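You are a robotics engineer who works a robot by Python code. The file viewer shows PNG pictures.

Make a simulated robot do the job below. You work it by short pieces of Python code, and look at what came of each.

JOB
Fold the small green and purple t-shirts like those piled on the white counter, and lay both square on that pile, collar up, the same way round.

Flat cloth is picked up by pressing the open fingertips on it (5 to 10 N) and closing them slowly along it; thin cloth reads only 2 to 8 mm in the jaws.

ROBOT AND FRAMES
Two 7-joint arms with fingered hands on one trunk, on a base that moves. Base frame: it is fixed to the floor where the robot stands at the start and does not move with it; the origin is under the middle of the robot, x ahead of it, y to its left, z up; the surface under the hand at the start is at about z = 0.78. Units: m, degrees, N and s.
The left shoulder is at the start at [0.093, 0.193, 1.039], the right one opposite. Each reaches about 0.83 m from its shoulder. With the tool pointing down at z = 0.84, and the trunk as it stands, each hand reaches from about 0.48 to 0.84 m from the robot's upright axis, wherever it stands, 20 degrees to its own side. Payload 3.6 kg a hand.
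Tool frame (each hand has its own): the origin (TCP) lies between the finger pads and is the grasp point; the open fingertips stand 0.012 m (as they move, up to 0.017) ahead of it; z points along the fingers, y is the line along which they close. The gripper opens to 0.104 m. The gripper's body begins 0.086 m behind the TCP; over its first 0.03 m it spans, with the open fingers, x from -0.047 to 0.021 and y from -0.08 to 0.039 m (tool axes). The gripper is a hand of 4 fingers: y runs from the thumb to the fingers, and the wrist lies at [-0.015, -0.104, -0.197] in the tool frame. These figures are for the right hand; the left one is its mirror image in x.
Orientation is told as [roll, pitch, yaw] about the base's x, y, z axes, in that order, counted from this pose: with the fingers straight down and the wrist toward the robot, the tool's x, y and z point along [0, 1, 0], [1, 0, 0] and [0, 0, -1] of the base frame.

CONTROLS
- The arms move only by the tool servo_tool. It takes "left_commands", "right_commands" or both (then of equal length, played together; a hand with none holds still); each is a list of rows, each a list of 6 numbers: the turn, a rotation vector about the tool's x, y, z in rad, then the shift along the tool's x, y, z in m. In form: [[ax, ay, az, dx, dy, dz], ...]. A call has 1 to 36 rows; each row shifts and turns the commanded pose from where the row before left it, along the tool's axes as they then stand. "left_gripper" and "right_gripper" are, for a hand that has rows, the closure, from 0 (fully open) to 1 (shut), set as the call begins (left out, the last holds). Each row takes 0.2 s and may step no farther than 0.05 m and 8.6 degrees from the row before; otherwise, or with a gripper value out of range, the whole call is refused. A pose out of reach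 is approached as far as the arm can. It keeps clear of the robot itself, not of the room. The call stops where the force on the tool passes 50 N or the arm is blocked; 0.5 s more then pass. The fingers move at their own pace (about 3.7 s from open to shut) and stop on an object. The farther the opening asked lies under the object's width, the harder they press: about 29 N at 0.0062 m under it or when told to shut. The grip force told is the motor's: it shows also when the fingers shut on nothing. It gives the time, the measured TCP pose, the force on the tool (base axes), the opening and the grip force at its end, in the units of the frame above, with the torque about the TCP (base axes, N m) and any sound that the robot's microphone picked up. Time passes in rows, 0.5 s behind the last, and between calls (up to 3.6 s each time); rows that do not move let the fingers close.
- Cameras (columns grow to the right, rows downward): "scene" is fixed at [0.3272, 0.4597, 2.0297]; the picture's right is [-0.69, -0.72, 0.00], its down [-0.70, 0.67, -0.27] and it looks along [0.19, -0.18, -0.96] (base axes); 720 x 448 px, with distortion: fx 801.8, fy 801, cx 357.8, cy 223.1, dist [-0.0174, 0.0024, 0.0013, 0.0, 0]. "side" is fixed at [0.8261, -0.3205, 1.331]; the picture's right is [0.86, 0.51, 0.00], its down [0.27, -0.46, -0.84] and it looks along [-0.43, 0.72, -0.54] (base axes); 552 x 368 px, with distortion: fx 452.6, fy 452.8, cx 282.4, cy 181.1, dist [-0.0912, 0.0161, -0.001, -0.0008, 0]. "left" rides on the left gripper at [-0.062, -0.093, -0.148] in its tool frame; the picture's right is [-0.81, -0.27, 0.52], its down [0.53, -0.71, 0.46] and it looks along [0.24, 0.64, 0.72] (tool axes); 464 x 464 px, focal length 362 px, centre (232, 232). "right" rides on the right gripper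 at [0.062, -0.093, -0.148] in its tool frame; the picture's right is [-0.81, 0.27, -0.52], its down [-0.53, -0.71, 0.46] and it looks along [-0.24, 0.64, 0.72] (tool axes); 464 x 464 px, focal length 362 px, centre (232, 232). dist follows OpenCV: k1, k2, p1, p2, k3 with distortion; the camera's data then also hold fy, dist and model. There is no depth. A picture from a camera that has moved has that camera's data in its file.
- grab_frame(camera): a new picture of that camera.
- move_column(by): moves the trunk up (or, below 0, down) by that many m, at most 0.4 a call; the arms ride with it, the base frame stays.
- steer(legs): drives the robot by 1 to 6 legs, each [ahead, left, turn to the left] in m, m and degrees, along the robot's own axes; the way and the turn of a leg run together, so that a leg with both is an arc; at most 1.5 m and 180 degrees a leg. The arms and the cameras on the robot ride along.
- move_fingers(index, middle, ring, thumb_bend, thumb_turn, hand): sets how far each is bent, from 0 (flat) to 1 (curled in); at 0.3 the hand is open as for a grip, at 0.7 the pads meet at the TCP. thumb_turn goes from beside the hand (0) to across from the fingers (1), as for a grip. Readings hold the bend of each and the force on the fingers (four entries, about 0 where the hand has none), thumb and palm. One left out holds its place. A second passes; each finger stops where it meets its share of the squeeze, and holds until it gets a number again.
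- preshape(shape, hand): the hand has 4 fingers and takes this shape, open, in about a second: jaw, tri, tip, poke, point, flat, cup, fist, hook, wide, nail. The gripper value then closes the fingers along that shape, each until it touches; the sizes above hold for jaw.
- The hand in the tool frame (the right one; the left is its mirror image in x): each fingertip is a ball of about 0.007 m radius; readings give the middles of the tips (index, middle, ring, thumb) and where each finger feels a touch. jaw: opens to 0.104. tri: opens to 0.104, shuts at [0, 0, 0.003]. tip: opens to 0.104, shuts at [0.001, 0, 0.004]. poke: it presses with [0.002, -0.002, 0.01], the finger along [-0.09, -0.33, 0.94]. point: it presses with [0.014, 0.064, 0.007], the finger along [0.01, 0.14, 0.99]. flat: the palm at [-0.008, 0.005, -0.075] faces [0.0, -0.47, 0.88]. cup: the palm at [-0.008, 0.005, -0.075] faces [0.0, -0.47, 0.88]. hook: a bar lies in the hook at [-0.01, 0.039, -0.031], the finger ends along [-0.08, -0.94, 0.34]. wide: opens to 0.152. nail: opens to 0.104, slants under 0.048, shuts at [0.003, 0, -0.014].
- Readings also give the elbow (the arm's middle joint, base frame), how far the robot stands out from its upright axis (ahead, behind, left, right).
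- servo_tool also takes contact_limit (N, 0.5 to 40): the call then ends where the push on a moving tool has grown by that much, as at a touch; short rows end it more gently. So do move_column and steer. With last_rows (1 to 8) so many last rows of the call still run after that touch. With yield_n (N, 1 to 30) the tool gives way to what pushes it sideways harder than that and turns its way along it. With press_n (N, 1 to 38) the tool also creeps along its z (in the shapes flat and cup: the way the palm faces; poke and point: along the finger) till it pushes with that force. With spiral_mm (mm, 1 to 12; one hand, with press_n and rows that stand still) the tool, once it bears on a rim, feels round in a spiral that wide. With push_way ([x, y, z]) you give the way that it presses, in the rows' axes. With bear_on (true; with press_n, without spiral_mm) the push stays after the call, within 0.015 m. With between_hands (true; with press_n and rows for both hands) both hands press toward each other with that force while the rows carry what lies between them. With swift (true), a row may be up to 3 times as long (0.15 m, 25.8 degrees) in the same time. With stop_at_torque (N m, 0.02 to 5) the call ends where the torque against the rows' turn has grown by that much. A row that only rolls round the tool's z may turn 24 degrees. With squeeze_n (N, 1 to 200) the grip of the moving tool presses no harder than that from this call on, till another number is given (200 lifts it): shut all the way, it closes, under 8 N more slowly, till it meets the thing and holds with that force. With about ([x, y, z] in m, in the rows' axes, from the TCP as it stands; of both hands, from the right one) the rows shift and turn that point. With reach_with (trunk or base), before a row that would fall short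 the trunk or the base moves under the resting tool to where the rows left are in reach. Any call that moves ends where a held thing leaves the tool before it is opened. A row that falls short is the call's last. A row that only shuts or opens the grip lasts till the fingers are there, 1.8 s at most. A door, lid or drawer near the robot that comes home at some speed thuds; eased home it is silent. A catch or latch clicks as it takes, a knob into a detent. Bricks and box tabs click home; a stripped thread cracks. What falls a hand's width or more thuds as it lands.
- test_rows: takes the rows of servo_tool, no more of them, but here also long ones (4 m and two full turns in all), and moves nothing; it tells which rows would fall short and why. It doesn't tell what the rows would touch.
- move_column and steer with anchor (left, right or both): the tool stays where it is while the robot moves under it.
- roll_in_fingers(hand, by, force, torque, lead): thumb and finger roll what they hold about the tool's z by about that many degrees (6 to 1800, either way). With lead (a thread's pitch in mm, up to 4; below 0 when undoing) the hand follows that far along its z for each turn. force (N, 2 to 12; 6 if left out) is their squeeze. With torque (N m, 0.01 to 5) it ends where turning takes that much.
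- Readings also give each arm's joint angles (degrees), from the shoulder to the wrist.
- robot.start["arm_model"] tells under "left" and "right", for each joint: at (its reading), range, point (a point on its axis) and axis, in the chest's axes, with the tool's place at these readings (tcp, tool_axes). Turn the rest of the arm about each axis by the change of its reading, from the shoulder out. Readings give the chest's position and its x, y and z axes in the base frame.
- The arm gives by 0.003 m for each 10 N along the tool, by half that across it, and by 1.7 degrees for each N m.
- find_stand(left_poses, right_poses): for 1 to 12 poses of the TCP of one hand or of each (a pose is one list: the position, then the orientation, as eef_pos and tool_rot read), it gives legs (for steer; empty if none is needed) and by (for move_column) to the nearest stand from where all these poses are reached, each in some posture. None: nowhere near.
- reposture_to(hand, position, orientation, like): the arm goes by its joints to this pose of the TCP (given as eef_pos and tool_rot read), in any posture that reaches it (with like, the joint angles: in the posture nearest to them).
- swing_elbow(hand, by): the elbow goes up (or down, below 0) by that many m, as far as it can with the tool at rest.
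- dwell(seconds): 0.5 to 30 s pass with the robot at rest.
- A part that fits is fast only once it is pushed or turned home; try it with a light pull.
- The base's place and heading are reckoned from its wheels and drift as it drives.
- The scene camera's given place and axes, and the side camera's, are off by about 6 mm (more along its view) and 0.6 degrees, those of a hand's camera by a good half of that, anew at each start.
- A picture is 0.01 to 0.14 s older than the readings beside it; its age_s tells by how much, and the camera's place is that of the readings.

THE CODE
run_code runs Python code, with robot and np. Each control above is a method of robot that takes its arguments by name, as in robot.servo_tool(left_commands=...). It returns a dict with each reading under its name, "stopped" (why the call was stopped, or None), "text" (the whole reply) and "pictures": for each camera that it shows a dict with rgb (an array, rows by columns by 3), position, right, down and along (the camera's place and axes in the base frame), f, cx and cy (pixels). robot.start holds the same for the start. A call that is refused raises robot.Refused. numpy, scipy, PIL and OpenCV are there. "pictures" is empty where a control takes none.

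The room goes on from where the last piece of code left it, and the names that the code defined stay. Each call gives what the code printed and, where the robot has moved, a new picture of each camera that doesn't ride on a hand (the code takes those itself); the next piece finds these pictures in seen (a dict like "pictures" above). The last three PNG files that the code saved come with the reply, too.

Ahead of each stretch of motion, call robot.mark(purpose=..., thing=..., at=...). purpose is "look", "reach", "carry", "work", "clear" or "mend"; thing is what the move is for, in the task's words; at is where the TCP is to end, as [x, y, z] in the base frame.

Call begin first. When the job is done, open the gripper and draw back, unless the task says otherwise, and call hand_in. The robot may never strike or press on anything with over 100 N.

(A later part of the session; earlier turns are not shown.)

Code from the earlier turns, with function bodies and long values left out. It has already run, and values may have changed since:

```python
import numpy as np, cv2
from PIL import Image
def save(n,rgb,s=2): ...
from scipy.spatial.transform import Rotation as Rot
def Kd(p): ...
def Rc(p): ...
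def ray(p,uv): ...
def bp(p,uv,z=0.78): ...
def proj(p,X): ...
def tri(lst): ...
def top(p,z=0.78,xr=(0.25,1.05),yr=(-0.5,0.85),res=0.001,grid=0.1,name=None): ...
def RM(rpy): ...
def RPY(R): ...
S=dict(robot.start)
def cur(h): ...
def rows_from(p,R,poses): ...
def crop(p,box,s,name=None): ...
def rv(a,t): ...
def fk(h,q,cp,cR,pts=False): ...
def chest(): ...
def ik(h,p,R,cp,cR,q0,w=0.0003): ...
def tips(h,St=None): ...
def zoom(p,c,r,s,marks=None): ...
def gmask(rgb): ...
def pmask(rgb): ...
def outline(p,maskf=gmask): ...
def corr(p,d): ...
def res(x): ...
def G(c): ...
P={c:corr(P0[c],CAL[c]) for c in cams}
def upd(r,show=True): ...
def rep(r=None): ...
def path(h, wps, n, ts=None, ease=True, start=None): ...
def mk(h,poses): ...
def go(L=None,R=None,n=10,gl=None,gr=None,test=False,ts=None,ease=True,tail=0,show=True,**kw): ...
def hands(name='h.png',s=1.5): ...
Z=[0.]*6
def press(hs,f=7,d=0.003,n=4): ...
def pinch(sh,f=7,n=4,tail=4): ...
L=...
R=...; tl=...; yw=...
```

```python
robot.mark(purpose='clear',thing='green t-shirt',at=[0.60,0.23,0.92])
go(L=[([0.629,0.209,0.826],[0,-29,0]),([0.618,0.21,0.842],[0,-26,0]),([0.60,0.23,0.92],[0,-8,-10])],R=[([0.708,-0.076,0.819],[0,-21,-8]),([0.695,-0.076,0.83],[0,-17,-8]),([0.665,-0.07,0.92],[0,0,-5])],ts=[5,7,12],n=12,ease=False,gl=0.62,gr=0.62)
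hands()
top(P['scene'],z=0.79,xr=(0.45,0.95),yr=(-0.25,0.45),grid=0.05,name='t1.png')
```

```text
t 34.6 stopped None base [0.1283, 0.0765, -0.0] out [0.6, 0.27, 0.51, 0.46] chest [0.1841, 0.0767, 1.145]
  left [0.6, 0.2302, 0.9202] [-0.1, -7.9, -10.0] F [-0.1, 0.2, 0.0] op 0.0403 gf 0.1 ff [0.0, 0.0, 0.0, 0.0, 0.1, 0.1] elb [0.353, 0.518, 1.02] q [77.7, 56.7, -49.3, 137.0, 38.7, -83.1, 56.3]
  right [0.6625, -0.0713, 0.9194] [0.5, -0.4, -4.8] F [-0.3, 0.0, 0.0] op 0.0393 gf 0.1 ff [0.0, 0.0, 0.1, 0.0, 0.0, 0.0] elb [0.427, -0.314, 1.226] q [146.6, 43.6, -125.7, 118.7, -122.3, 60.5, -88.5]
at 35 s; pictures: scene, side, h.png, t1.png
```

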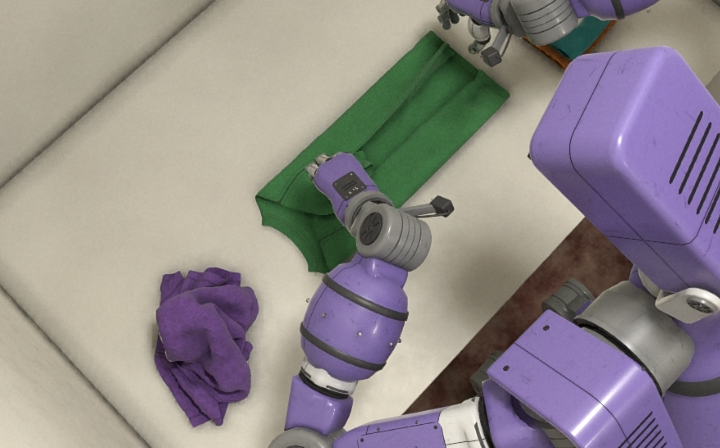

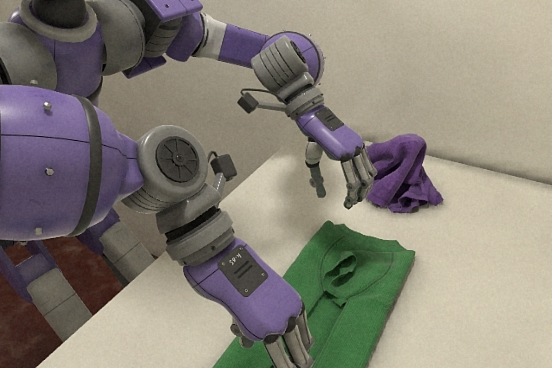

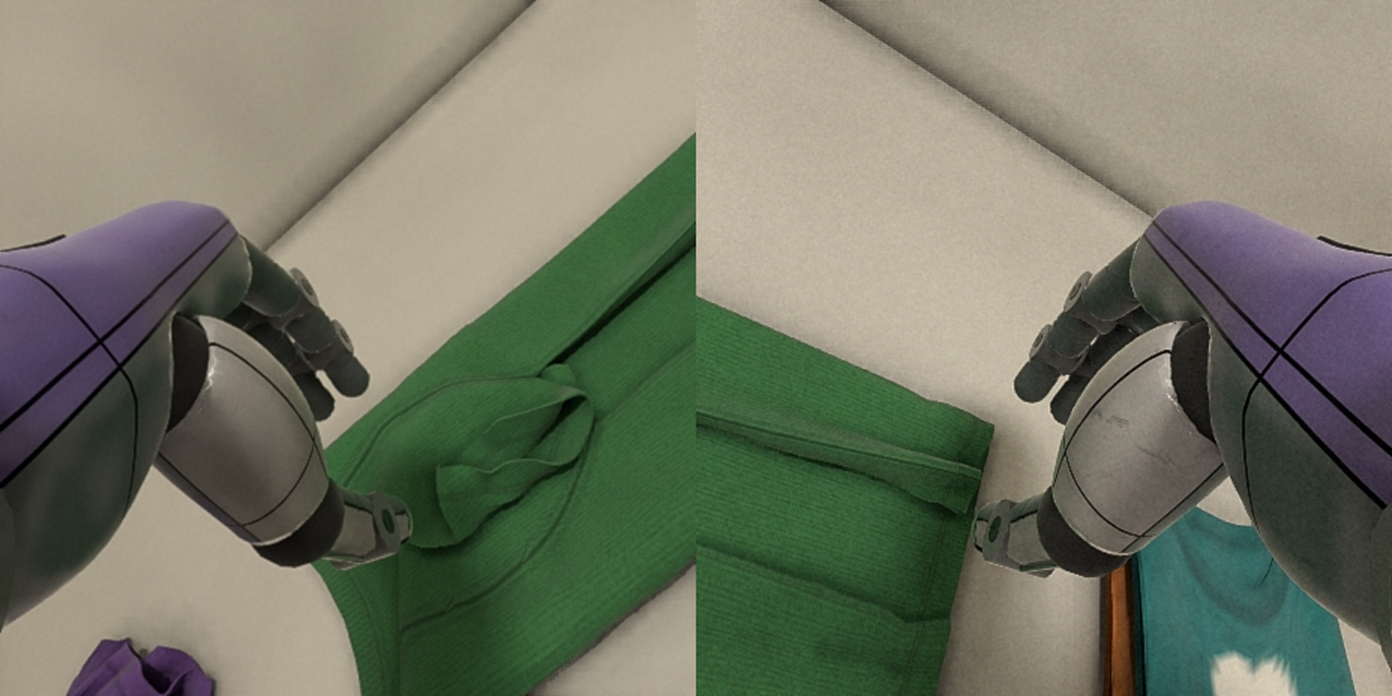

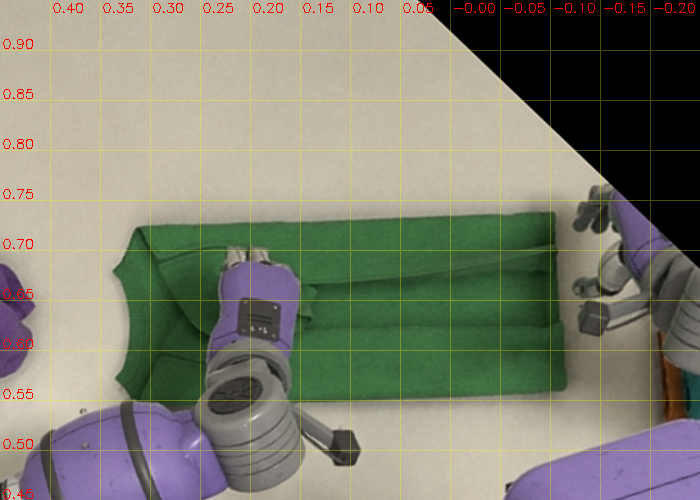

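```python
PILE2=dict(P['right'])
a=crop(P['left'],(260,180,464,400),4);b=crop(P['side'],(270,210,430,368),5);c=crop(P['right'],(0,220,230,440),4)
Image.fromarray(a).save('a.png');Image.fromarray(b).save('b.png');Image.fromarray(c).save('c.png')
```

```text
at 35 s; pictures: a.png, b.png, c.png
```

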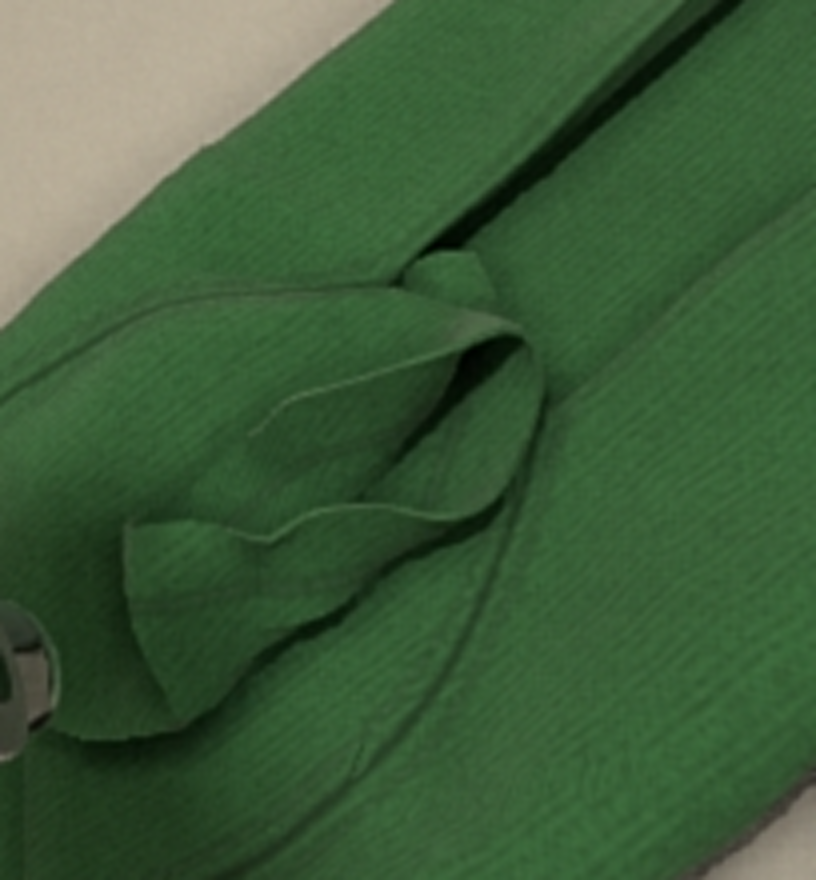

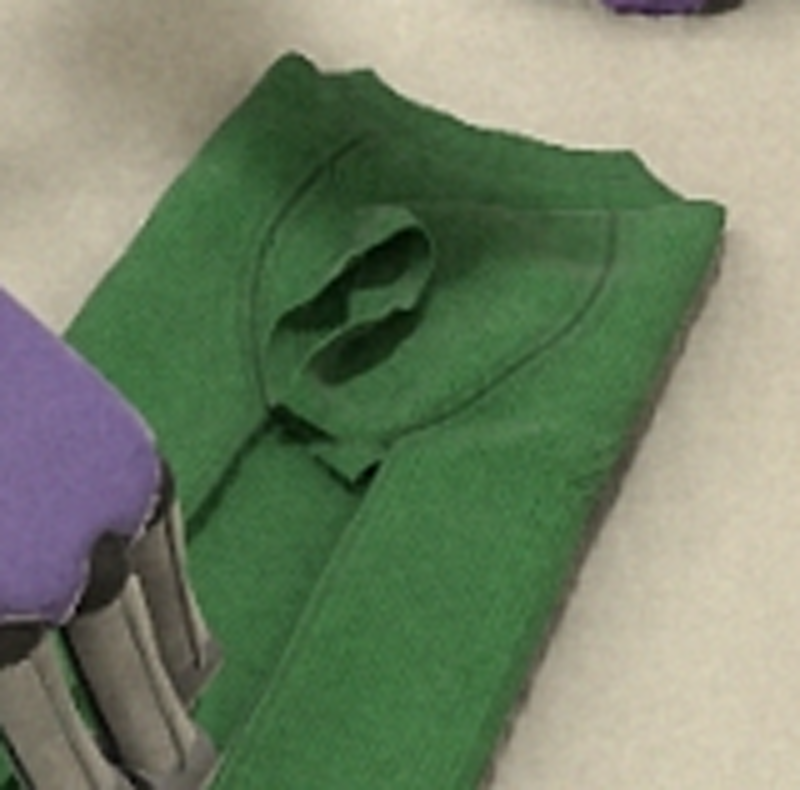

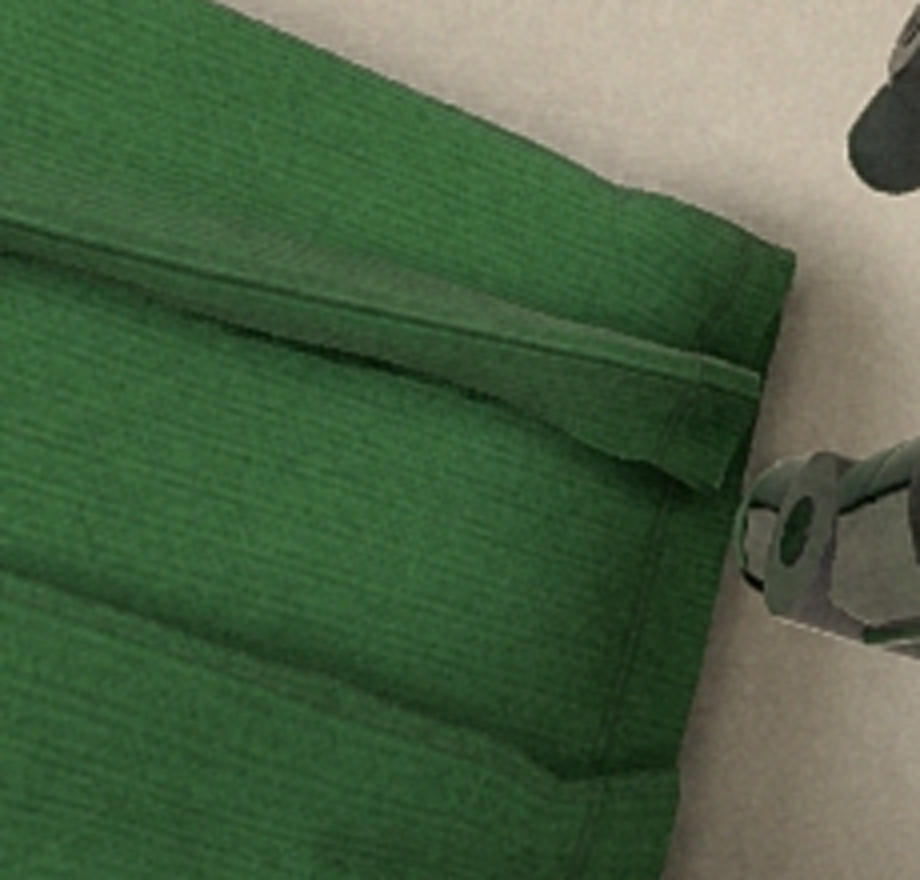

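```python
print(tri([(P['left'],(292,310.5)),(P['side'],(354,254.5))]))
print(tri([(P['left'],(260+520/4,180+328/4)),(P['side'],(270+275/5,210+385/5))]))
robot.mark(purpose='mend',thing='green t-shirt',at=[0.575,0.205,0.812])
L=[([0.675,0.205,0.865],[0,0,-5]),([0.68,0.197,0.816],[0,0,0]),([0.635,0.2,0.814],[0,0,0]),([0.58,0.205,0.811],[0,0,0]),([0.562,0.215,0.83],[0,0,-3]),([0.56,0.26,0.89],[0,0,-20])]
R=[([0.715,-0.074,0.86],[0,0,-3]),([0.722,-0.075,0.808],[0,0,-2]),([0.69,-0.076,0.806],[0,0,-2]),([0.652,-0.078,0.805],[0,0,-2]),([0.638,-0.07,0.825],[0,0,-2]),([0.64,-0.02,0.90],[0,0,0])]
go(L=L,R=R,n=22,ts=[4,8,11.5,15.5,17.5,21],ease=False,gl=0.85,gr=0.85,contact_limit=None) if False else go(L=L,R=R,n=22,ts=[4,8,11.5,15.5,17.5,21],ease=False,gl=0.85,gr=0.85)
hands()
top(P['scene'],z=0.79,xr=(0.45,0.95),yr=(-0.25,0.45),grid=0.05,name='t1.png')
```

```text
(array([0.64232917, 0.22001423, 0.82213303]), [array([1.2, 0.2]), array([ 0.4, -0.3])])
(array([0.62982851, 0.14115713, 0.81089634]), [array([3.8, 0.5]), array([ 1.5, -0.6])])
t 39.5 stopped None base [0.1283, 0.0765, -0.0] out [0.57, 0.27, 0.54, 0.44] chest [0.1842, 0.0768, 1.1443]
  left [0.5607, 0.2603, 0.89] [0.2, 0.0, -19.9] F [0.0, -0.2, 0.3] op 0.0168 gf 0.0 ff [0.0, 0.0, 0.0, 0.0, 0.0, 0.0] elb [0.311, 0.549, 1.043] q [73.0, 67.2, -47.8, 137.4, 51.1, -72.9, 44.2]
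  right [0.6404, -0.02, 0.8998] [-0.1, -0.2, 0.1] F [0.0, -0.6, 0.2] op 0.0155 gf 0.0 ff [0.1, 0.1, 0.0, 0.0, 0.0, 0.0] elb [0.452, -0.291, 1.202] q [138.9, 38.8, -118.9, 121.3, -126.7, 65.7, -85.5]
at 39 s; pictures: scene, side, h.png, t1.png
```

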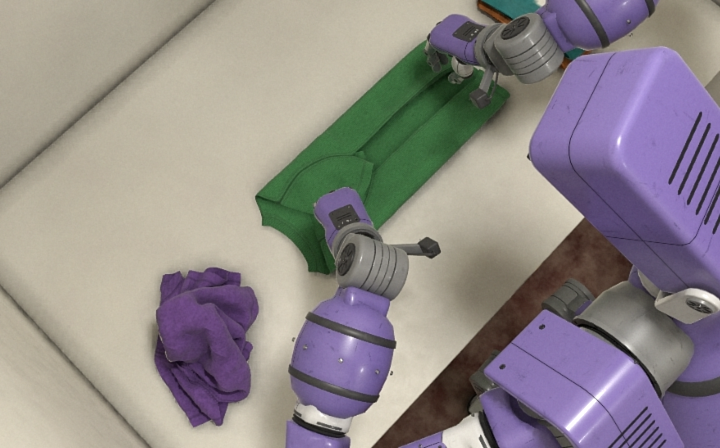

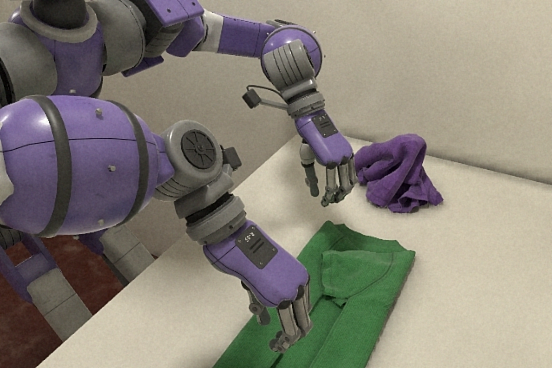

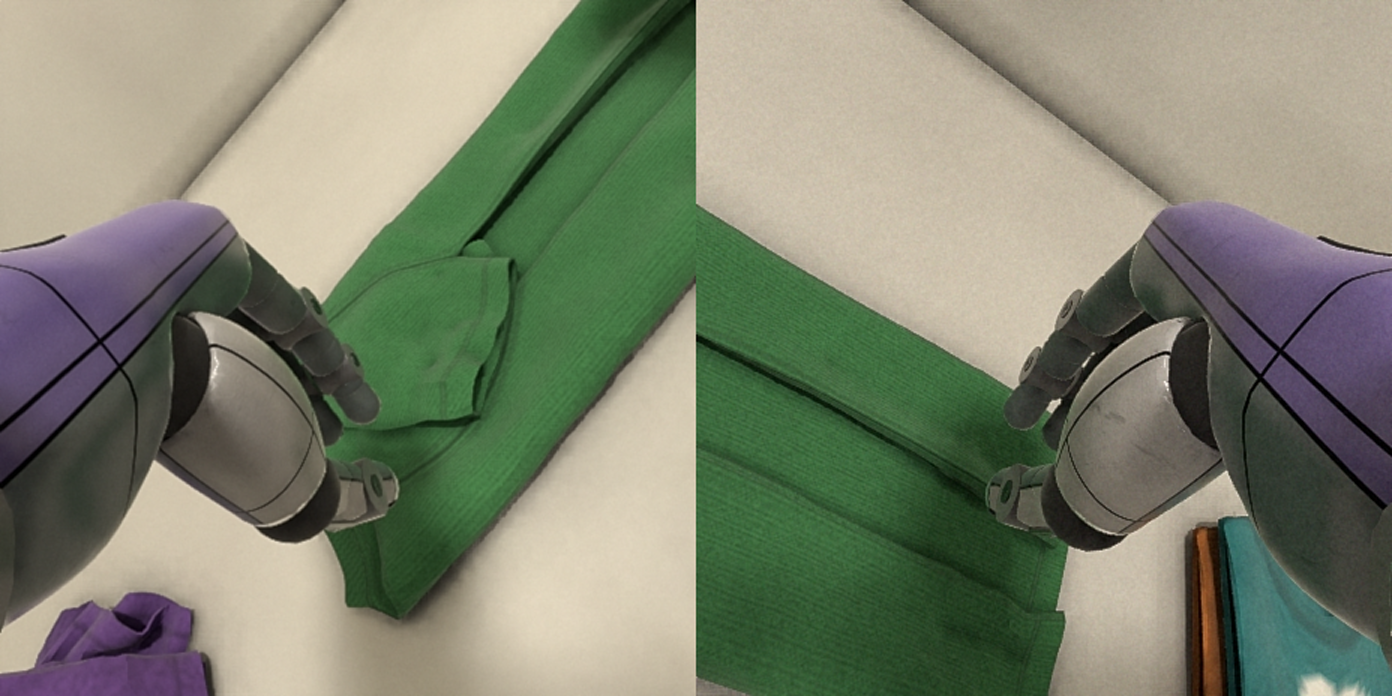

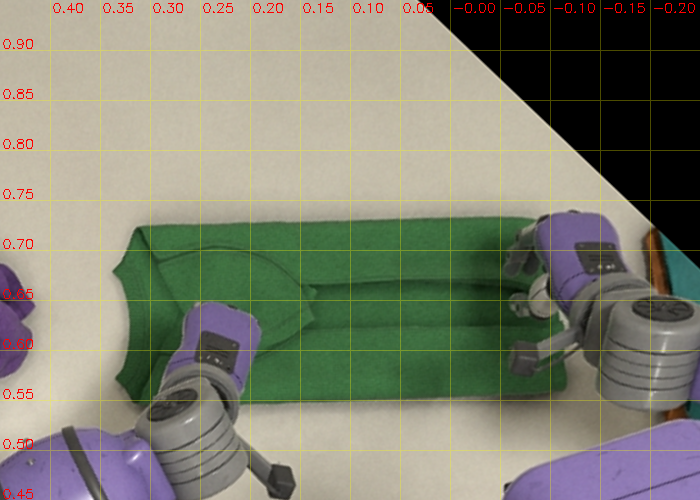

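```python
def Rw(yaw,rx=0,ry=0): return Rot.from_euler('y',ry,degrees=True).as_matrix()@Rot.from_euler('x',rx,degrees=True).as_matrix()@RM([0,0,yaw])
def chain(L=None,R=None,full=False):
    a={}
    for h,W in (('left',L),('right',R)):
        if W is not None: a[h+'_commands']=rows_from(*cur(h),[(w[0],RM(w[1]) if np.ndim(w[1])==1 else w[1]) for w in W])
    t=robot.test_rows(**a); o=[k+': '+str(v)[:260] for k,v in t.items() if 'short' in k]
    return t['text'] if full else (o or 'ok')
for name,(xl,yl_,xr_,yr_) in {'Lnear':(0.572,-75,0.705,50),'Lnear2':(0.572,-50,0.705,35),'Lfar':(0.705,-75,0.572,45),'Lfar2':(0.705,-85,0.572,-30)}.items():
  for roll in [35]:
    ys=[0.293,0.293,0.22,0.12,0.0,-0.07]; zs=[0.86,0.80,0.90,0.95,0.89,0.82]; rs=[0,0,0.3,0.7,1,1]
    L=[([xl+(0.293-y)*0.04,y,z],Rw(yl_,roll*k)) for y,z,k in zip(ys,zs,rs)]
    R=[([xr_+(0.293-y)*0.04,y,z],Rw(yr_,roll*k)) for y,z,k in zip(ys,zs,rs)]
    print(name,roll,chain(L,R))
```

```text
Lnear 35 ['left hand would fall short: row 5, 6 (row 5: the arm would meet the other arm; short by 0.067 m and 5.0 degrees; the last pose is in reach with the trunk moved by 0.05 m; with reach_with the robot looks for a place from which the rows are in reach)', 'right hand would fall short: row 5, 6 (row 5: joint 7 at its end (1 is at the shoulder); short by 0.133 m and 11.0 degrees; another posture of the arm reaches the last pose; with reach_with the robot looks for a place from which the rows are in reach)']
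Lnear2 35 ['right hand would fall short: row 5, 6 (row 5: joint 7 at its end (1 is at the shoulder); short by 0.025 m and 2.0 degrees; another posture of the arm reaches the last pose; with reach_with the robot looks for a place from which the rows are in reach)']
Lfar 35 ['left hand would fall short: row 6 (row 6: joint 2 at its end (1 is at the shoulder); short by 0.056 m and 0.0 degrees; no clear posture reaches the last pose from here; it does with the base 0.0 m ahead and -0.1 to the left and the trunk moved by -0.15; with reach_with the robot looks fo']
Lfar2 35 ['left hand would fall short: row 6 (row 6: joint 2 at its end (1 is at the shoulder); short by 0.087 m and 0.0 degrees; no clear posture reaches the last pose from here; it does with the base 0.071 m ahead and -0.071 to the left and the trunk moved by -0.15; with reach_with the robot look', 'right hand would fall short: row 1, 2 (row 1: joint 2 at its end (1 is at the shoulder); short by 0.007 m and 1.0 degrees; another posture of the arm reaches the last pose; with reach_with the robot looks for a place from which the rows are in reach)']
at 39 s; pictures: scene, side
```

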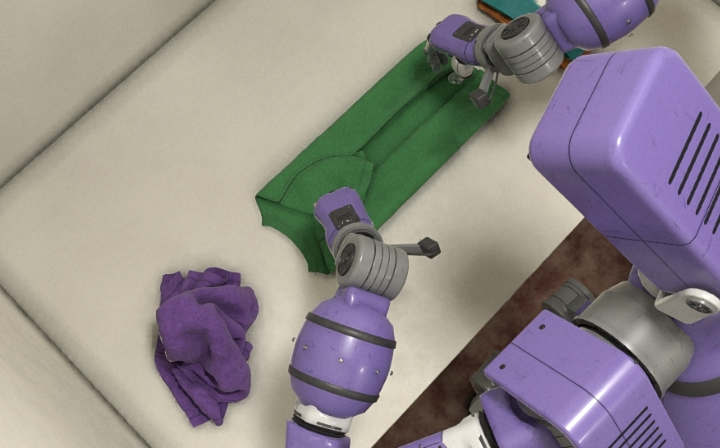

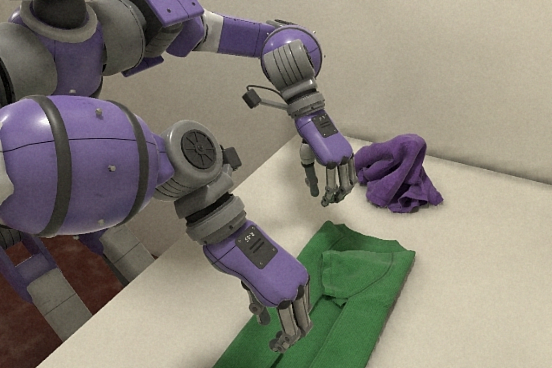

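```python
def body(h,q,cp,cR):
    p,Q,J=fk(h,q,cp,cR,pts=True); m=1 if h=='right' else -1
    T=lambda v: p+Q@np.array([m*v[0],v[1],v[2]])
    caps=[(J[1],J[3],0.05),(J[3],J[3]+0.4*(J[5]-J[3]),0.048),(J[3]+0.5*(J[5]-J[3]),J[3]+0.68*(J[5]-J[3]),0.066),(J[5],J[5],0.055),(J[5],T([-0.012,0.005,-0.09]),0.04),(T([-0.012,0.02,-0.07]),T([-0.008,0,-0.012]),0.024),(T([0.062,-0.093,-0.148]),T([0.062,-0.093,-0.148]),0.022)]
    return caps
def segd(a,b,c,d):
    t=np.linspace(0,1,9)[:,None]; A=a+(b-a)*t; B=c+(d-c)*t; return np.linalg.norm(A[:,None]-B[None],axis=2).min()
def clear(ql,qr,cp,cR):
    A=body('left',ql,cp,cR);B=body('right',qr,cp,cR)
    return min((segd(a[0],a[1],b[0],b[1])-a[2]-b[2],i,j) for i,a in enumerate(A) for j,b in enumerate(B))
def room(h,q,cp,cR):
    C=body(h,q,cp,cR); z=min(min(c[0][2],c[1][2])-c[2] for k,c in enumerate(C) if k!=5)-0.78
    wl=min(min(0.667+0.04*e[0]-e[1] for e in c[:2])-c[2] for c in C); wr=min(min(e[1]+0.519-0.04*e[0] for e in c[:2])-c[2] for c in C)
    return round(z,3),round(wl,3),round(wr,3)
cp,cR=chest(); q0=np.array(S['right_joint angles'])
tp,tR=np.array([0.69,0.10,0.97]),RM([0,0,30])
q1,e=ik('right',tp,tR,cp,cR,np.array([105,30,-65,100,45,-80,50.]));print(q1.round(),e)
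for t in np.linspace(0,1,11):
    q=q0+(q1-q0)*t; p,Q,J=fk('right',q,cp,cR,True); print(round(t,1),p.round(2),J[3].round(2),room('right',q,cp,cR),np.round(clear(S['left_joint angles'],q,cp,cR),3))
def sim(L,R,cp,cR,ql,qr,w=0.002):
    for a,b in zip(L,R):
        f=lambda o: RM(o) if np.ndim(o)==1 else o
        ql,el=ik('left',np.array(a[0]),f(a[1]),cp,cR,np.array(ql,float),w); qr,er=ik('right',np.array(b[0]),f(b[1]),cp,cR,np.array(qr,float),w)
        print(int(el*1000),int(er*1000),ql.round().astype(int),qr.round().astype(int),np.round(clear(ql,qr,cp,cR),3),room('left',ql,cp,cR)[:2],room('right',qr,cp,cR)[::2])
    return ql,qr
for (xl,yl_,xr_,yr_) in [(0.572,-70,0.705,60),(0.572,-50,0.705,45)]:
    ys=[0.293,0.293,0.22,0.12,0.0,-0.07]; zs=[0.86,0.80,0.90,0.95,0.89,0.82]; rs=[0,0,0.3,0.7,1,1]; roll=25
    L=[([xl+(0.293-y)*0.04,y,z],Rw(yl_,roll*k)) for y,z,k in zip(ys,zs,rs)]
    R=[([xr_+(0.293-y)*0.04,y,z],Rw(yr_,roll*k)) for y,z,k in zip(ys,zs,rs)]
    print(xl,yl_,xr_,yr_); sim(L,R,cp,cR,S['left_joint angles'],q1)
```

```text
[107.  23. -66.  99.  56. -81.  39.] 2.2718416138686454e-07
0.0 [ 0.64 -0.02  0.9 ] [ 0.45 -0.29  1.2 ] (np.float64(0.17), np.float64(0.625), np.float64(0.16)) [0.169 6.    6.   ]
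0.1 [0.59 0.07 0.91] [ 0.46 -0.28  1.19] (np.float64(0.157), np.float64(0.597), np.float64(0.167)) [0.156 4.    5.   ]
0.2 [0.56 0.16 0.96] [ 0.47 -0.28  1.18] (np.float64(0.17), np.float64(0.523), np.float64(0.175)) [0.065 4.    5.   ]
0.3 [0.56 0.21 1.04] [ 0.47 -0.27  1.17] (np.float64(0.205), np.float64(0.464), np.float64(0.183)) [0.02 4.   5.  ]
0.4 [0.6  0.24 1.12] [ 0.48 -0.26  1.16] (np.float64(0.254), np.float64(0.44), np.float64(0.191)) [0.055 4.    5.   ]
0.5 [0.66 0.23 1.17] [ 0.48 -0.25  1.14] (np.float64(0.292), np.float64(0.449), np.float64(0.198)) [0.086 4.    4.   ]
0.6 [0.72 0.19 1.18] [ 0.49 -0.24  1.13] (np.float64(0.289), np.float64(0.478), np.float64(0.206)) [0.127 4.    4.   ]
0.7 [0.77 0.15 1.15] [ 0.49 -0.24  1.12] (np.float64(0.273), np.float64(0.502), np.float64(0.213)) [0.162 4.    4.   ]
0.8 [0.78 0.12 1.08] [ 0.49 -0.23  1.1 ] (np.float64(0.272), np.float64(0.527), np.float64(0.221)) [0.152 4.    6.   ]
0.9 [0.75 0.11 1.02] [ 0.49 -0.22  1.09] (np.float64(0.258), np.float64(0.548), np.float64(0.228)) [0.144 4.    6.   ]
1.0 [0.69 0.1  0.97] [ 0.49 -0.21  1.07] (np.float64(0.24), np.float64(0.561), np.float64(0.235)) [0.146 4.    6.   ]
0.572 -70 0.705 60
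0 0 [ 65  65 -37 113  92 -68 -36] [101 -10 -70  53  62 -59  -3] [0.016 4.    6.   ] (np.float64(0.13), np.float64(0.084)) (np.float64(0.13), np.float64(0.345))
0 0 [ 59  63 -39 109  88 -62 -41] [ 96 -12 -72  46  61 -52  -7] [0.016 4.    6.   ] (np.float64(0.07), np.float64(0.091)) (np.float64(0.07), np.float64(0.345))
0 0 [ 79  52 -44 119  79 -82 -16] [ 98   7 -64  73  67 -60  -2] [0.016 4.    6.   ] (np.float64(0.169), np.float64(0.131)) (np.float64(0.169), np.float64(0.32))
0 0 [ 97  29 -55 114  72 -99   2] [ 94  24 -54  86  80 -61  -9] [0.016 4.    6.   ] (np.float64(0.205), np.float64(0.236)) (np.float64(0.189), np.float64(0.228))
0 0 [ 99   7 -69  96  59 -97   7] [ 79  36 -41  82  96 -60 -35] [0.016 4.    6.   ] (np.float64(0.151), np.float64(0.356)) (np.float64(0.146), np.float64(0.17))
0 0 [ 95  -5 -76  79  51 -88   5] [ 73  37 -37  70 103 -63 -54] [0.016 4.    6.   ] (np.float64(0.081), np.float64(0.356)) (np.float64(0.081), np.float64(0.164))
0.572 -50 0.705 45
0 0 [ 68  72 -45 122  79 -55  -8] [102  -9 -75  59  52 -60  22] [-1.e-03  4.e+00  6.e+00] (np.float64(0.13), np.float64(0.069)) (np.float64(0.13), np.float64(0.345))
0 0 [ 62  69 -49 118  74 -49 -11] [ 97 -11 -77  53  49 -53  20] [-1.e-03  4.e+00  6.e+00] (np.float64(0.07), np.float64(0.075)) (np.float64(0.07), np.float64(0.345))
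0 0 [ 82  56 -50 127  67 -77  10] [100   8 -69  79  56 -61  23] [-1.e-03  4.e+00  6.e+00] (np.float64(0.17), np.float64(0.117)) (np.float64(0.169), np.float64(0.315))
0 0 [ 100   30  -60  121   61 -100   24] [ 97  27 -59  92  69 -58  15] [-1.e-03  4.e+00  6.e+00] (np.float64(0.217), np.float64(0.231)) (np.float64(0.2), np.float64(0.216))
0 0 [ 101    6  -74  101   49 -100   29] [ 81  41 -49  90  87 -50 -11] [-1.e-03  4.e+00  6.e+00] (np.float64(0.153), np.float64(0.356)) (np.float64(0.149), np.float64(0.149))
0 0 [ 96  -5 -81  84  42 -91  29] [ 72  43 -43  79  98 -50 -32] [-1.e-03  4.e+00  6.e+00] (np.float64(0.083), np.float64(0.356)) (np.float64(0.079), np.float64(0.141))
at 39 s; pictures: none, as the robot has not moved
```

```python
robot.mark(purpose='reach',thing='green t-shirt',at=[0.571,0.29,0.83])
go(L=[([0.571,0.29,0.83],[0,0,-80])],n=10,gl=0.66,show=False)
tp,tR=np.array([0.71,0.16,0.95]),RM([0,0,55])
q1,e=ik('right',tp,tR,*chest(),np.array([105,20,-65,90,60,-75,15.]));print(q1.round(),e)
for t in np.linspace(0,1,11):
    q=np.array(S['right_joint angles'])*(1-t)+q1*t; p,Q=fk('right',q,*chest()); print(p.round(2),np.round(clear(S['left_joint angles'],q,*chest()),3))
robot.mark(purpose='reach',thing='green t-shirt',at=list(tp))
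try:
    upd(robot.reposture_to(hand='right',position=list(map(float,tp)),orientation=[0,0,55],like=list(map(float,q1))))
except robot.Refused as e: print('refused',e)
```

```text
[105.  13. -64.  81.  67. -72.   6.] 3.0100466705582445e-07
[ 0.64 -0.02  0.9 ] [0.217 4.    6.   ]
[0.6  0.07 0.91] [0.164 4.    5.   ]
[0.58 0.16 0.95] [0.083 4.    5.   ]
[0.58 0.22 1.03] [0.068 4.    5.   ]
[0.62 0.25 1.11] [0.101 3.    5.   ]
[0.69 0.25 1.17] [0.137 4.    4.   ]
[0.76 0.22 1.18] [0.166 3.    4.   ]
[0.81 0.18 1.14] [0.195 3.    4.   ]
[0.82 0.15 1.07] [0.191 4.    6.   ]
[0.78 0.15 0.99] [0.177 4.    6.   ]
[0.71 0.16 0.95] [0.127 4.    5.   ]
t 46.3 stopped None base [0.1283, 0.0765, -0.0] out [0.64, 0.27, 0.54, 0.32] chest [0.1843, 0.0767, 1.1445]
  left [0.5709, 0.2892, 0.8301] [0.0, -0.2, -80.3] F [-0.1, 0.0, 0.1] op 0.035 gf 0.0 ff [0.0, 0.1, 0.0, 0.1, 0.1, 0.1] elb [0.319, 0.543, 1.036] q [74.0, 65.1, -51.9, 107.5, 99.2, -64.4, -50.6]
  right [0.71, 0.1603, 0.9502] [0.2, 0.0, 55.1] F [0.1, -0.3, 0.2] op 0.0155 gf 0.0 ff [0.1, 0.0, 0.0, 0.0, 0.0, 0.1] elb [0.504, -0.164, 1.069] q [106.2, 13.7, -65.7, 80.4, 68.4, -70.7, 6.1]
at 46 s; pictures: scene, side
```

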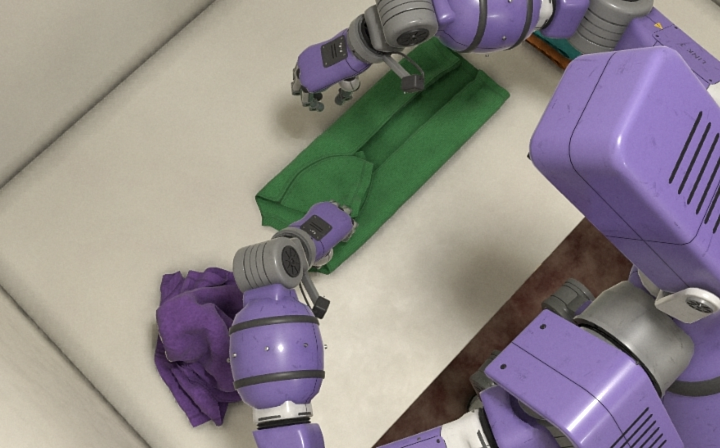

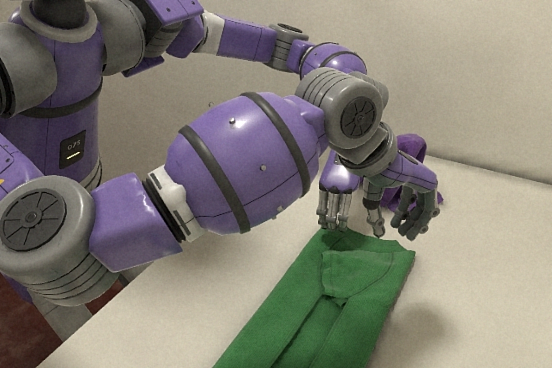

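```python
hands()
ts=[top(P[c],z=0.79,xr=(0.5,0.8),yr=(0.1,0.42),res=0.0007,grid=0.05) for c in ['scene','left','right']]
Image.fromarray(np.hstack(ts)).save('t1.png')
ys=[0.29,0.29,0.225,0.11,0.03,-0.04]; zs=[0.83,0.795,0.87,0.915,0.89,0.835]; rs=[0,0,0.25,0.7,0.9,1]
for roll,yr_ in [(35,72),(25,72),(25,65)]:
    L=[([0.571+(0.29-y)*0.04,y,z],Rw(-80,roll*k)) for y,z,k in zip(ys,zs,rs)]
    R=[([0.707+(0.29-y)*0.04,y,z],Rw(yr_,roll*k)) for y,z,k in zip(ys,zs,rs)]
    print(roll,yr_,chain(L,R))
```

```text
35 72 ok
25 72 ok
25 65 ok
at 46 s; pictures: scene, side, h.png, t1.png
```

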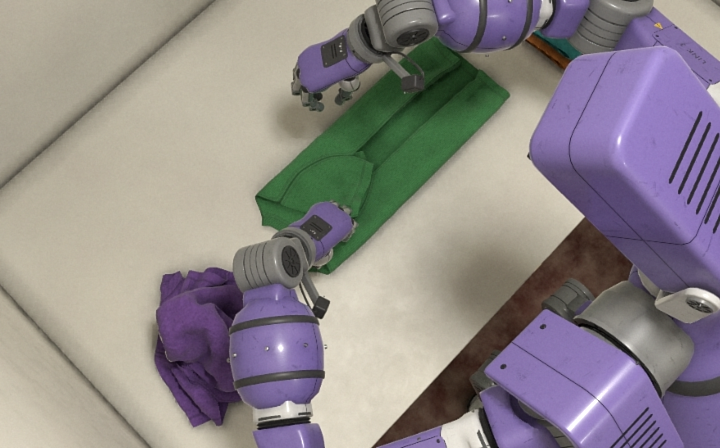

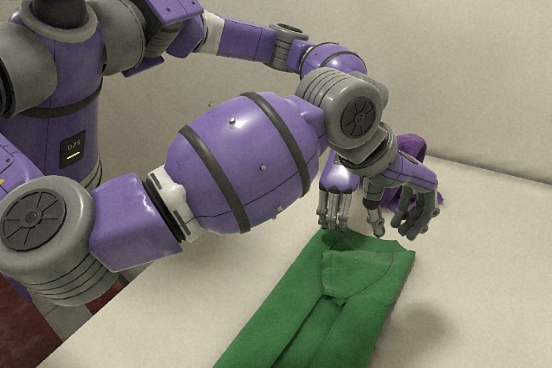

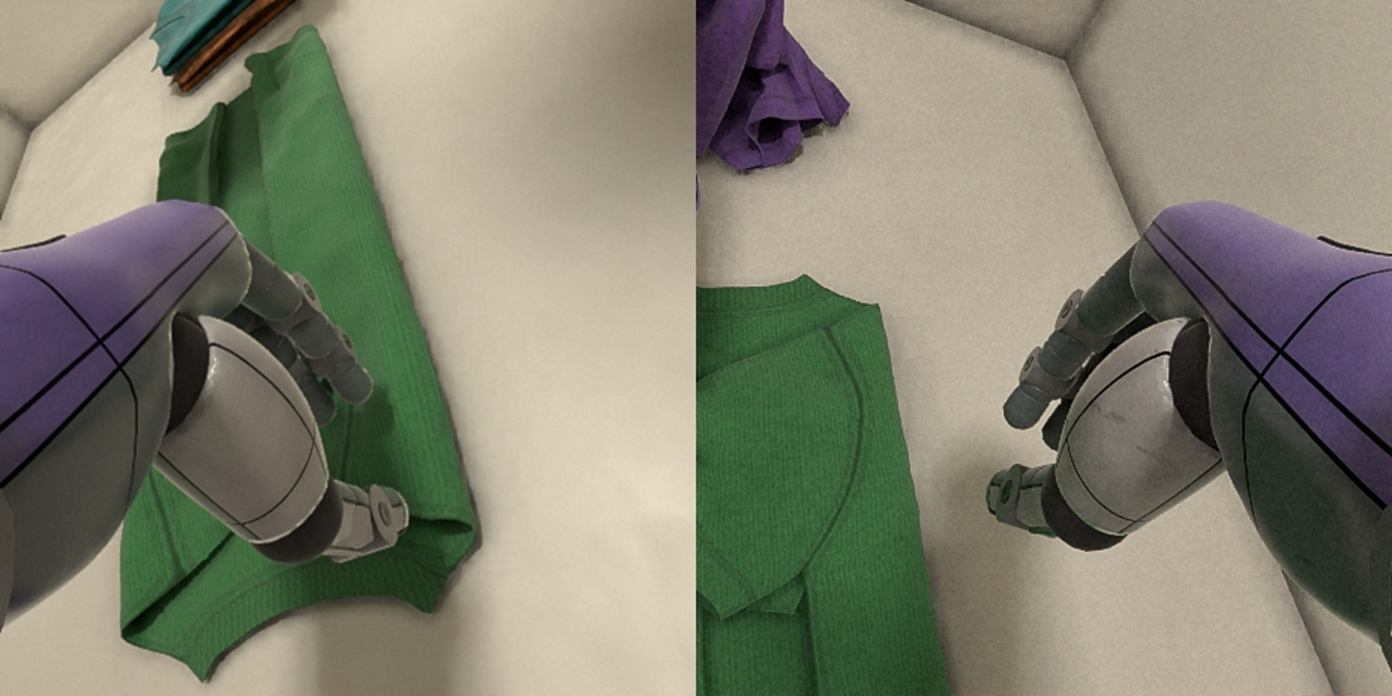

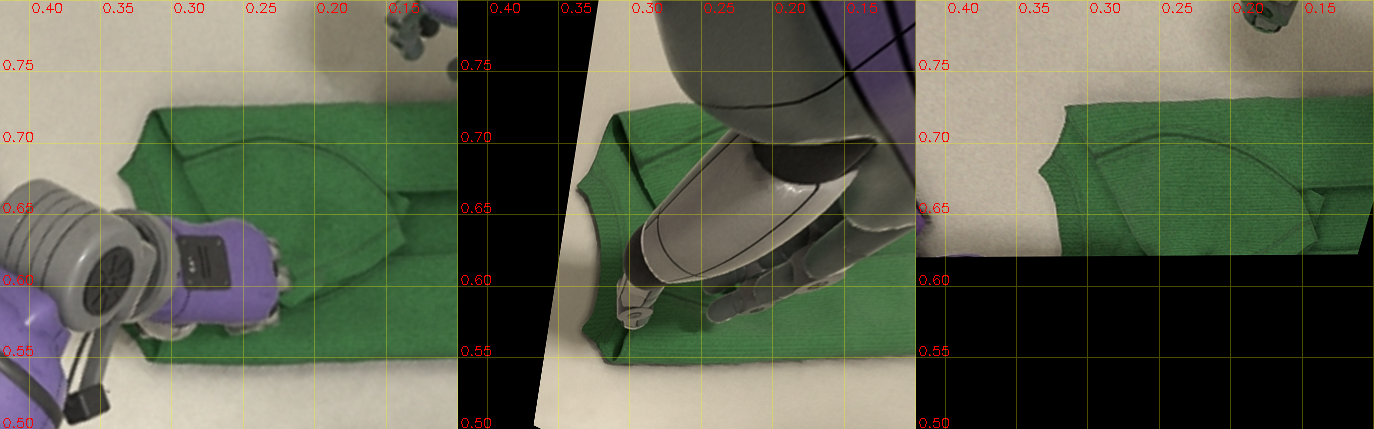

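```python
robot.mark(purpose='reach',thing='green t-shirt',at=[0.702,0.288,0.80])
go(L=[([0.57,0.288,0.825],[0,0,-80]),([0.57,0.287,0.803],[0,0,-80])],R=[([0.703,0.28,0.855],[0,0,70]),([0.702,0.288,0.803],[0,0,72])],ts=[2,1+2],n=9,gl=0.66,gr=0.66,show=False)
press(['left','right'],d=0.004)
robot.mark(purpose='work',thing='green t-shirt',at=[0.70,0.274,0.795])
pinch({'left':0.015,'right':-0.015})
hands()
```

```text
t 50.1 stopped None base [0.1283, 0.0765, -0.0] out [0.63, 0.27, 0.54, 0.26] chest [0.1832, 0.0764, 1.1449]
  left [0.5707, 0.2868, 0.7949] [0.1, -0.5, -79.7] F [-1.1, 0.6, 6.6] op 0.0366 gf 0.1 ff [0.0, 0.1, 0.1, 0.1, 0.1, 0.0] elb [0.318, 0.538, 1.022] q [70.4, 63.3, -53.2, 104.9, 97.1, -60.6, -53.2]
  right [0.7029, 0.2876, 0.7945] [-0.4, 0.0, 71.8] F [-0.5, -1.0, 7.9] op 0.0356 gf 0.1 ff [0.0, 0.0, 0.0, 0.1, 0.0, 0.0] elb [0.484, -0.019, 1.04] q [101.2, -12.6, -82.3, 38.2, 85.2, -48.4, -28.1]
t 52.2 stopped None base [0.1283, 0.0765, -0.0] out [0.62, 0.27, 0.53, 0.26] chest [0.1835, 0.0761, 1.1448]
  left [0.5735, 0.2706, 0.7956] [0.2, -0.4, -79.7] F [1.6, -1.1, 6.0] op 0.0 gf 28.6 ff [0.1, 0.0, 0.0, 0.0, 0.0, 0.0] elb [0.325, 0.532, 1.017] q [71.2, 61.3, -53.8, 105.7, 94.7, -60.7, -50.2]
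  right [0.6981, 0.2737, 0.7949] [-0.4, -0.1, 71.9] F [-0.8, -0.7, 6.7] op 0.0 gf 28.9 ff [0.1, 0.0, 0.0, 0.0, 0.0, 0.1] elb [0.49, -0.044, 1.035] q [100.9, -7.9, -83.1, 46.1, 83.3, -48.4, -23.9]
at 52 s; pictures: scene, side, h.png
```

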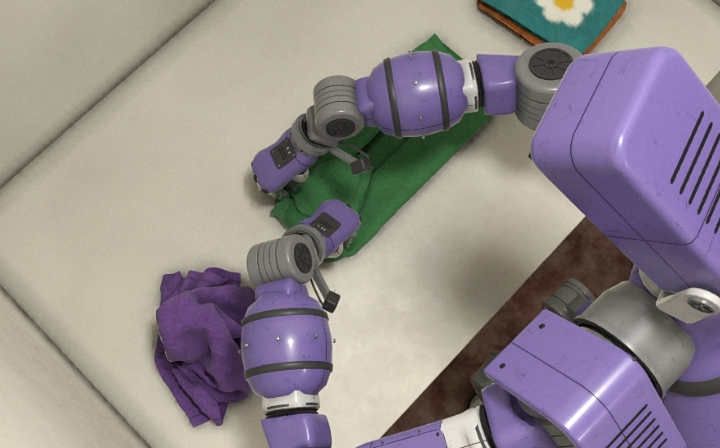

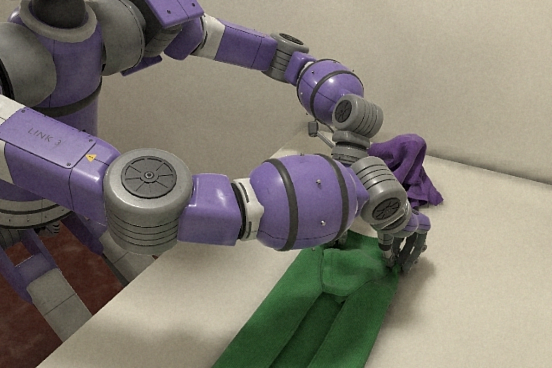

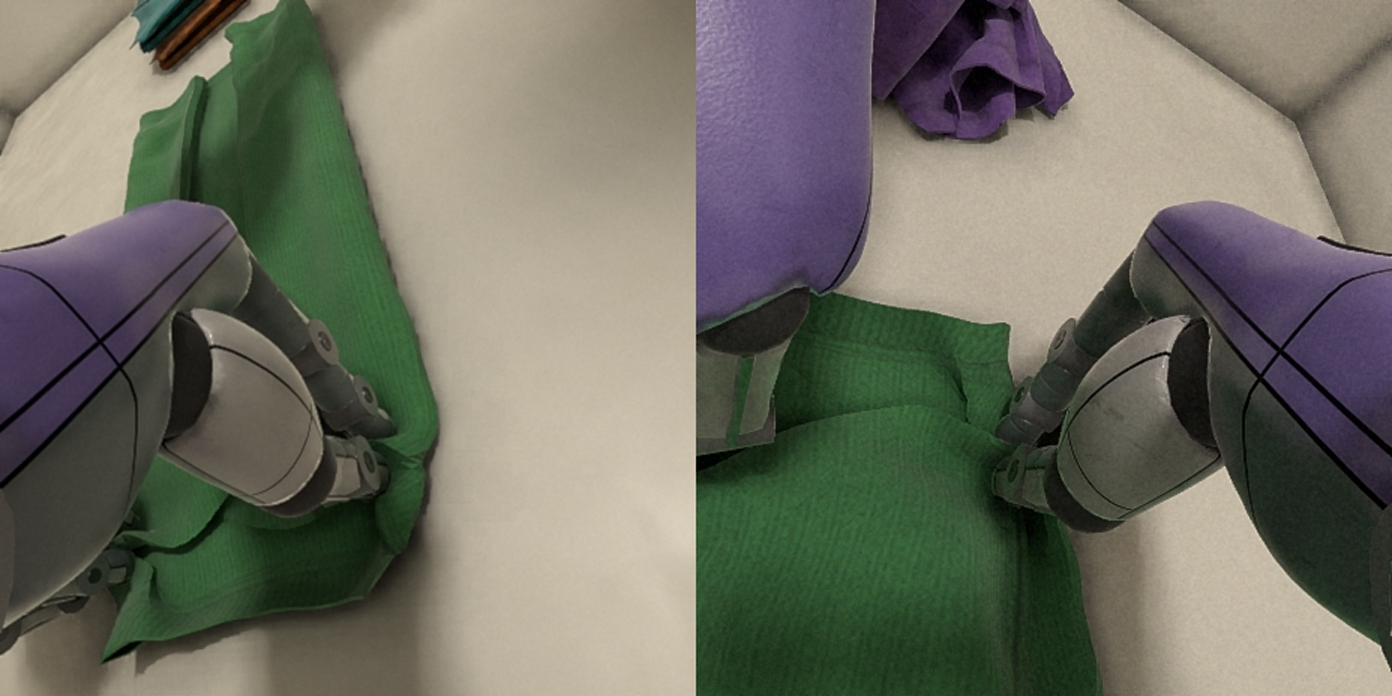

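```python
ys=[0.262,0.222,0.165,0.105,0.03,-0.03]; zs=[0.828,0.872,0.905,0.916,0.895,0.848]; rs=[0.05,0.25,0.55,0.8,0.95,1]
L=[([0.573+(0.272-y)*0.04,y,z],Rw(-80,42*k)) for y,z,k in zip(ys,zs,rs)]
R=[([0.699+(0.272-y)*0.04,y+0.003+(0.272-y)*0.025,z],Rw(72,35*k)) for y,z,k in zip(ys,zs,rs)]
robot.mark(purpose='work',thing='green t-shirt',at=L[-1][0])
go(L=L,R=R,n=22,ts=[0.7,1.7,2.8,3.8,5,6.3])
hands()
top(P['scene'],z=0.80,xr=(0.45,0.95),yr=(-0.25,0.45),grid=0.05,name='t1.png')
```

```text
t 57.9 stopped None base [0.1283, 0.0765, -0.0] out [0.64, 0.27, 0.26, 0.44] chest [0.1843, 0.0769, 1.1447]
  left [0.584, -0.0287, 0.8424] [8.5, 41.6, -76.9] F [0.8, -0.7, -0.6] op 0.0 gf 28.8 ff [0.1, 0.0, 0.1, 0.0, 0.0, 0.0] elb [0.5, 0.193, 1.077] q [109.7, -8.7, -90.5, 70.2, 72.9, -92.0, -3.1]
  right [0.7113, -0.0206, 0.8442] [12.4, -32.8, 68.2] F [-0.1, 0.1, -0.2] op 0.0 gf 29.0 ff [0.1, 0.1, 0.0, 0.0, 0.0, 0.0] elb [0.412, -0.283, 0.974] q [79.0, 36.3, -48.4, 65.5, 124.4, -62.0, -70.8]
at 58 s; pictures: scene, side, h.png, t1.png
```

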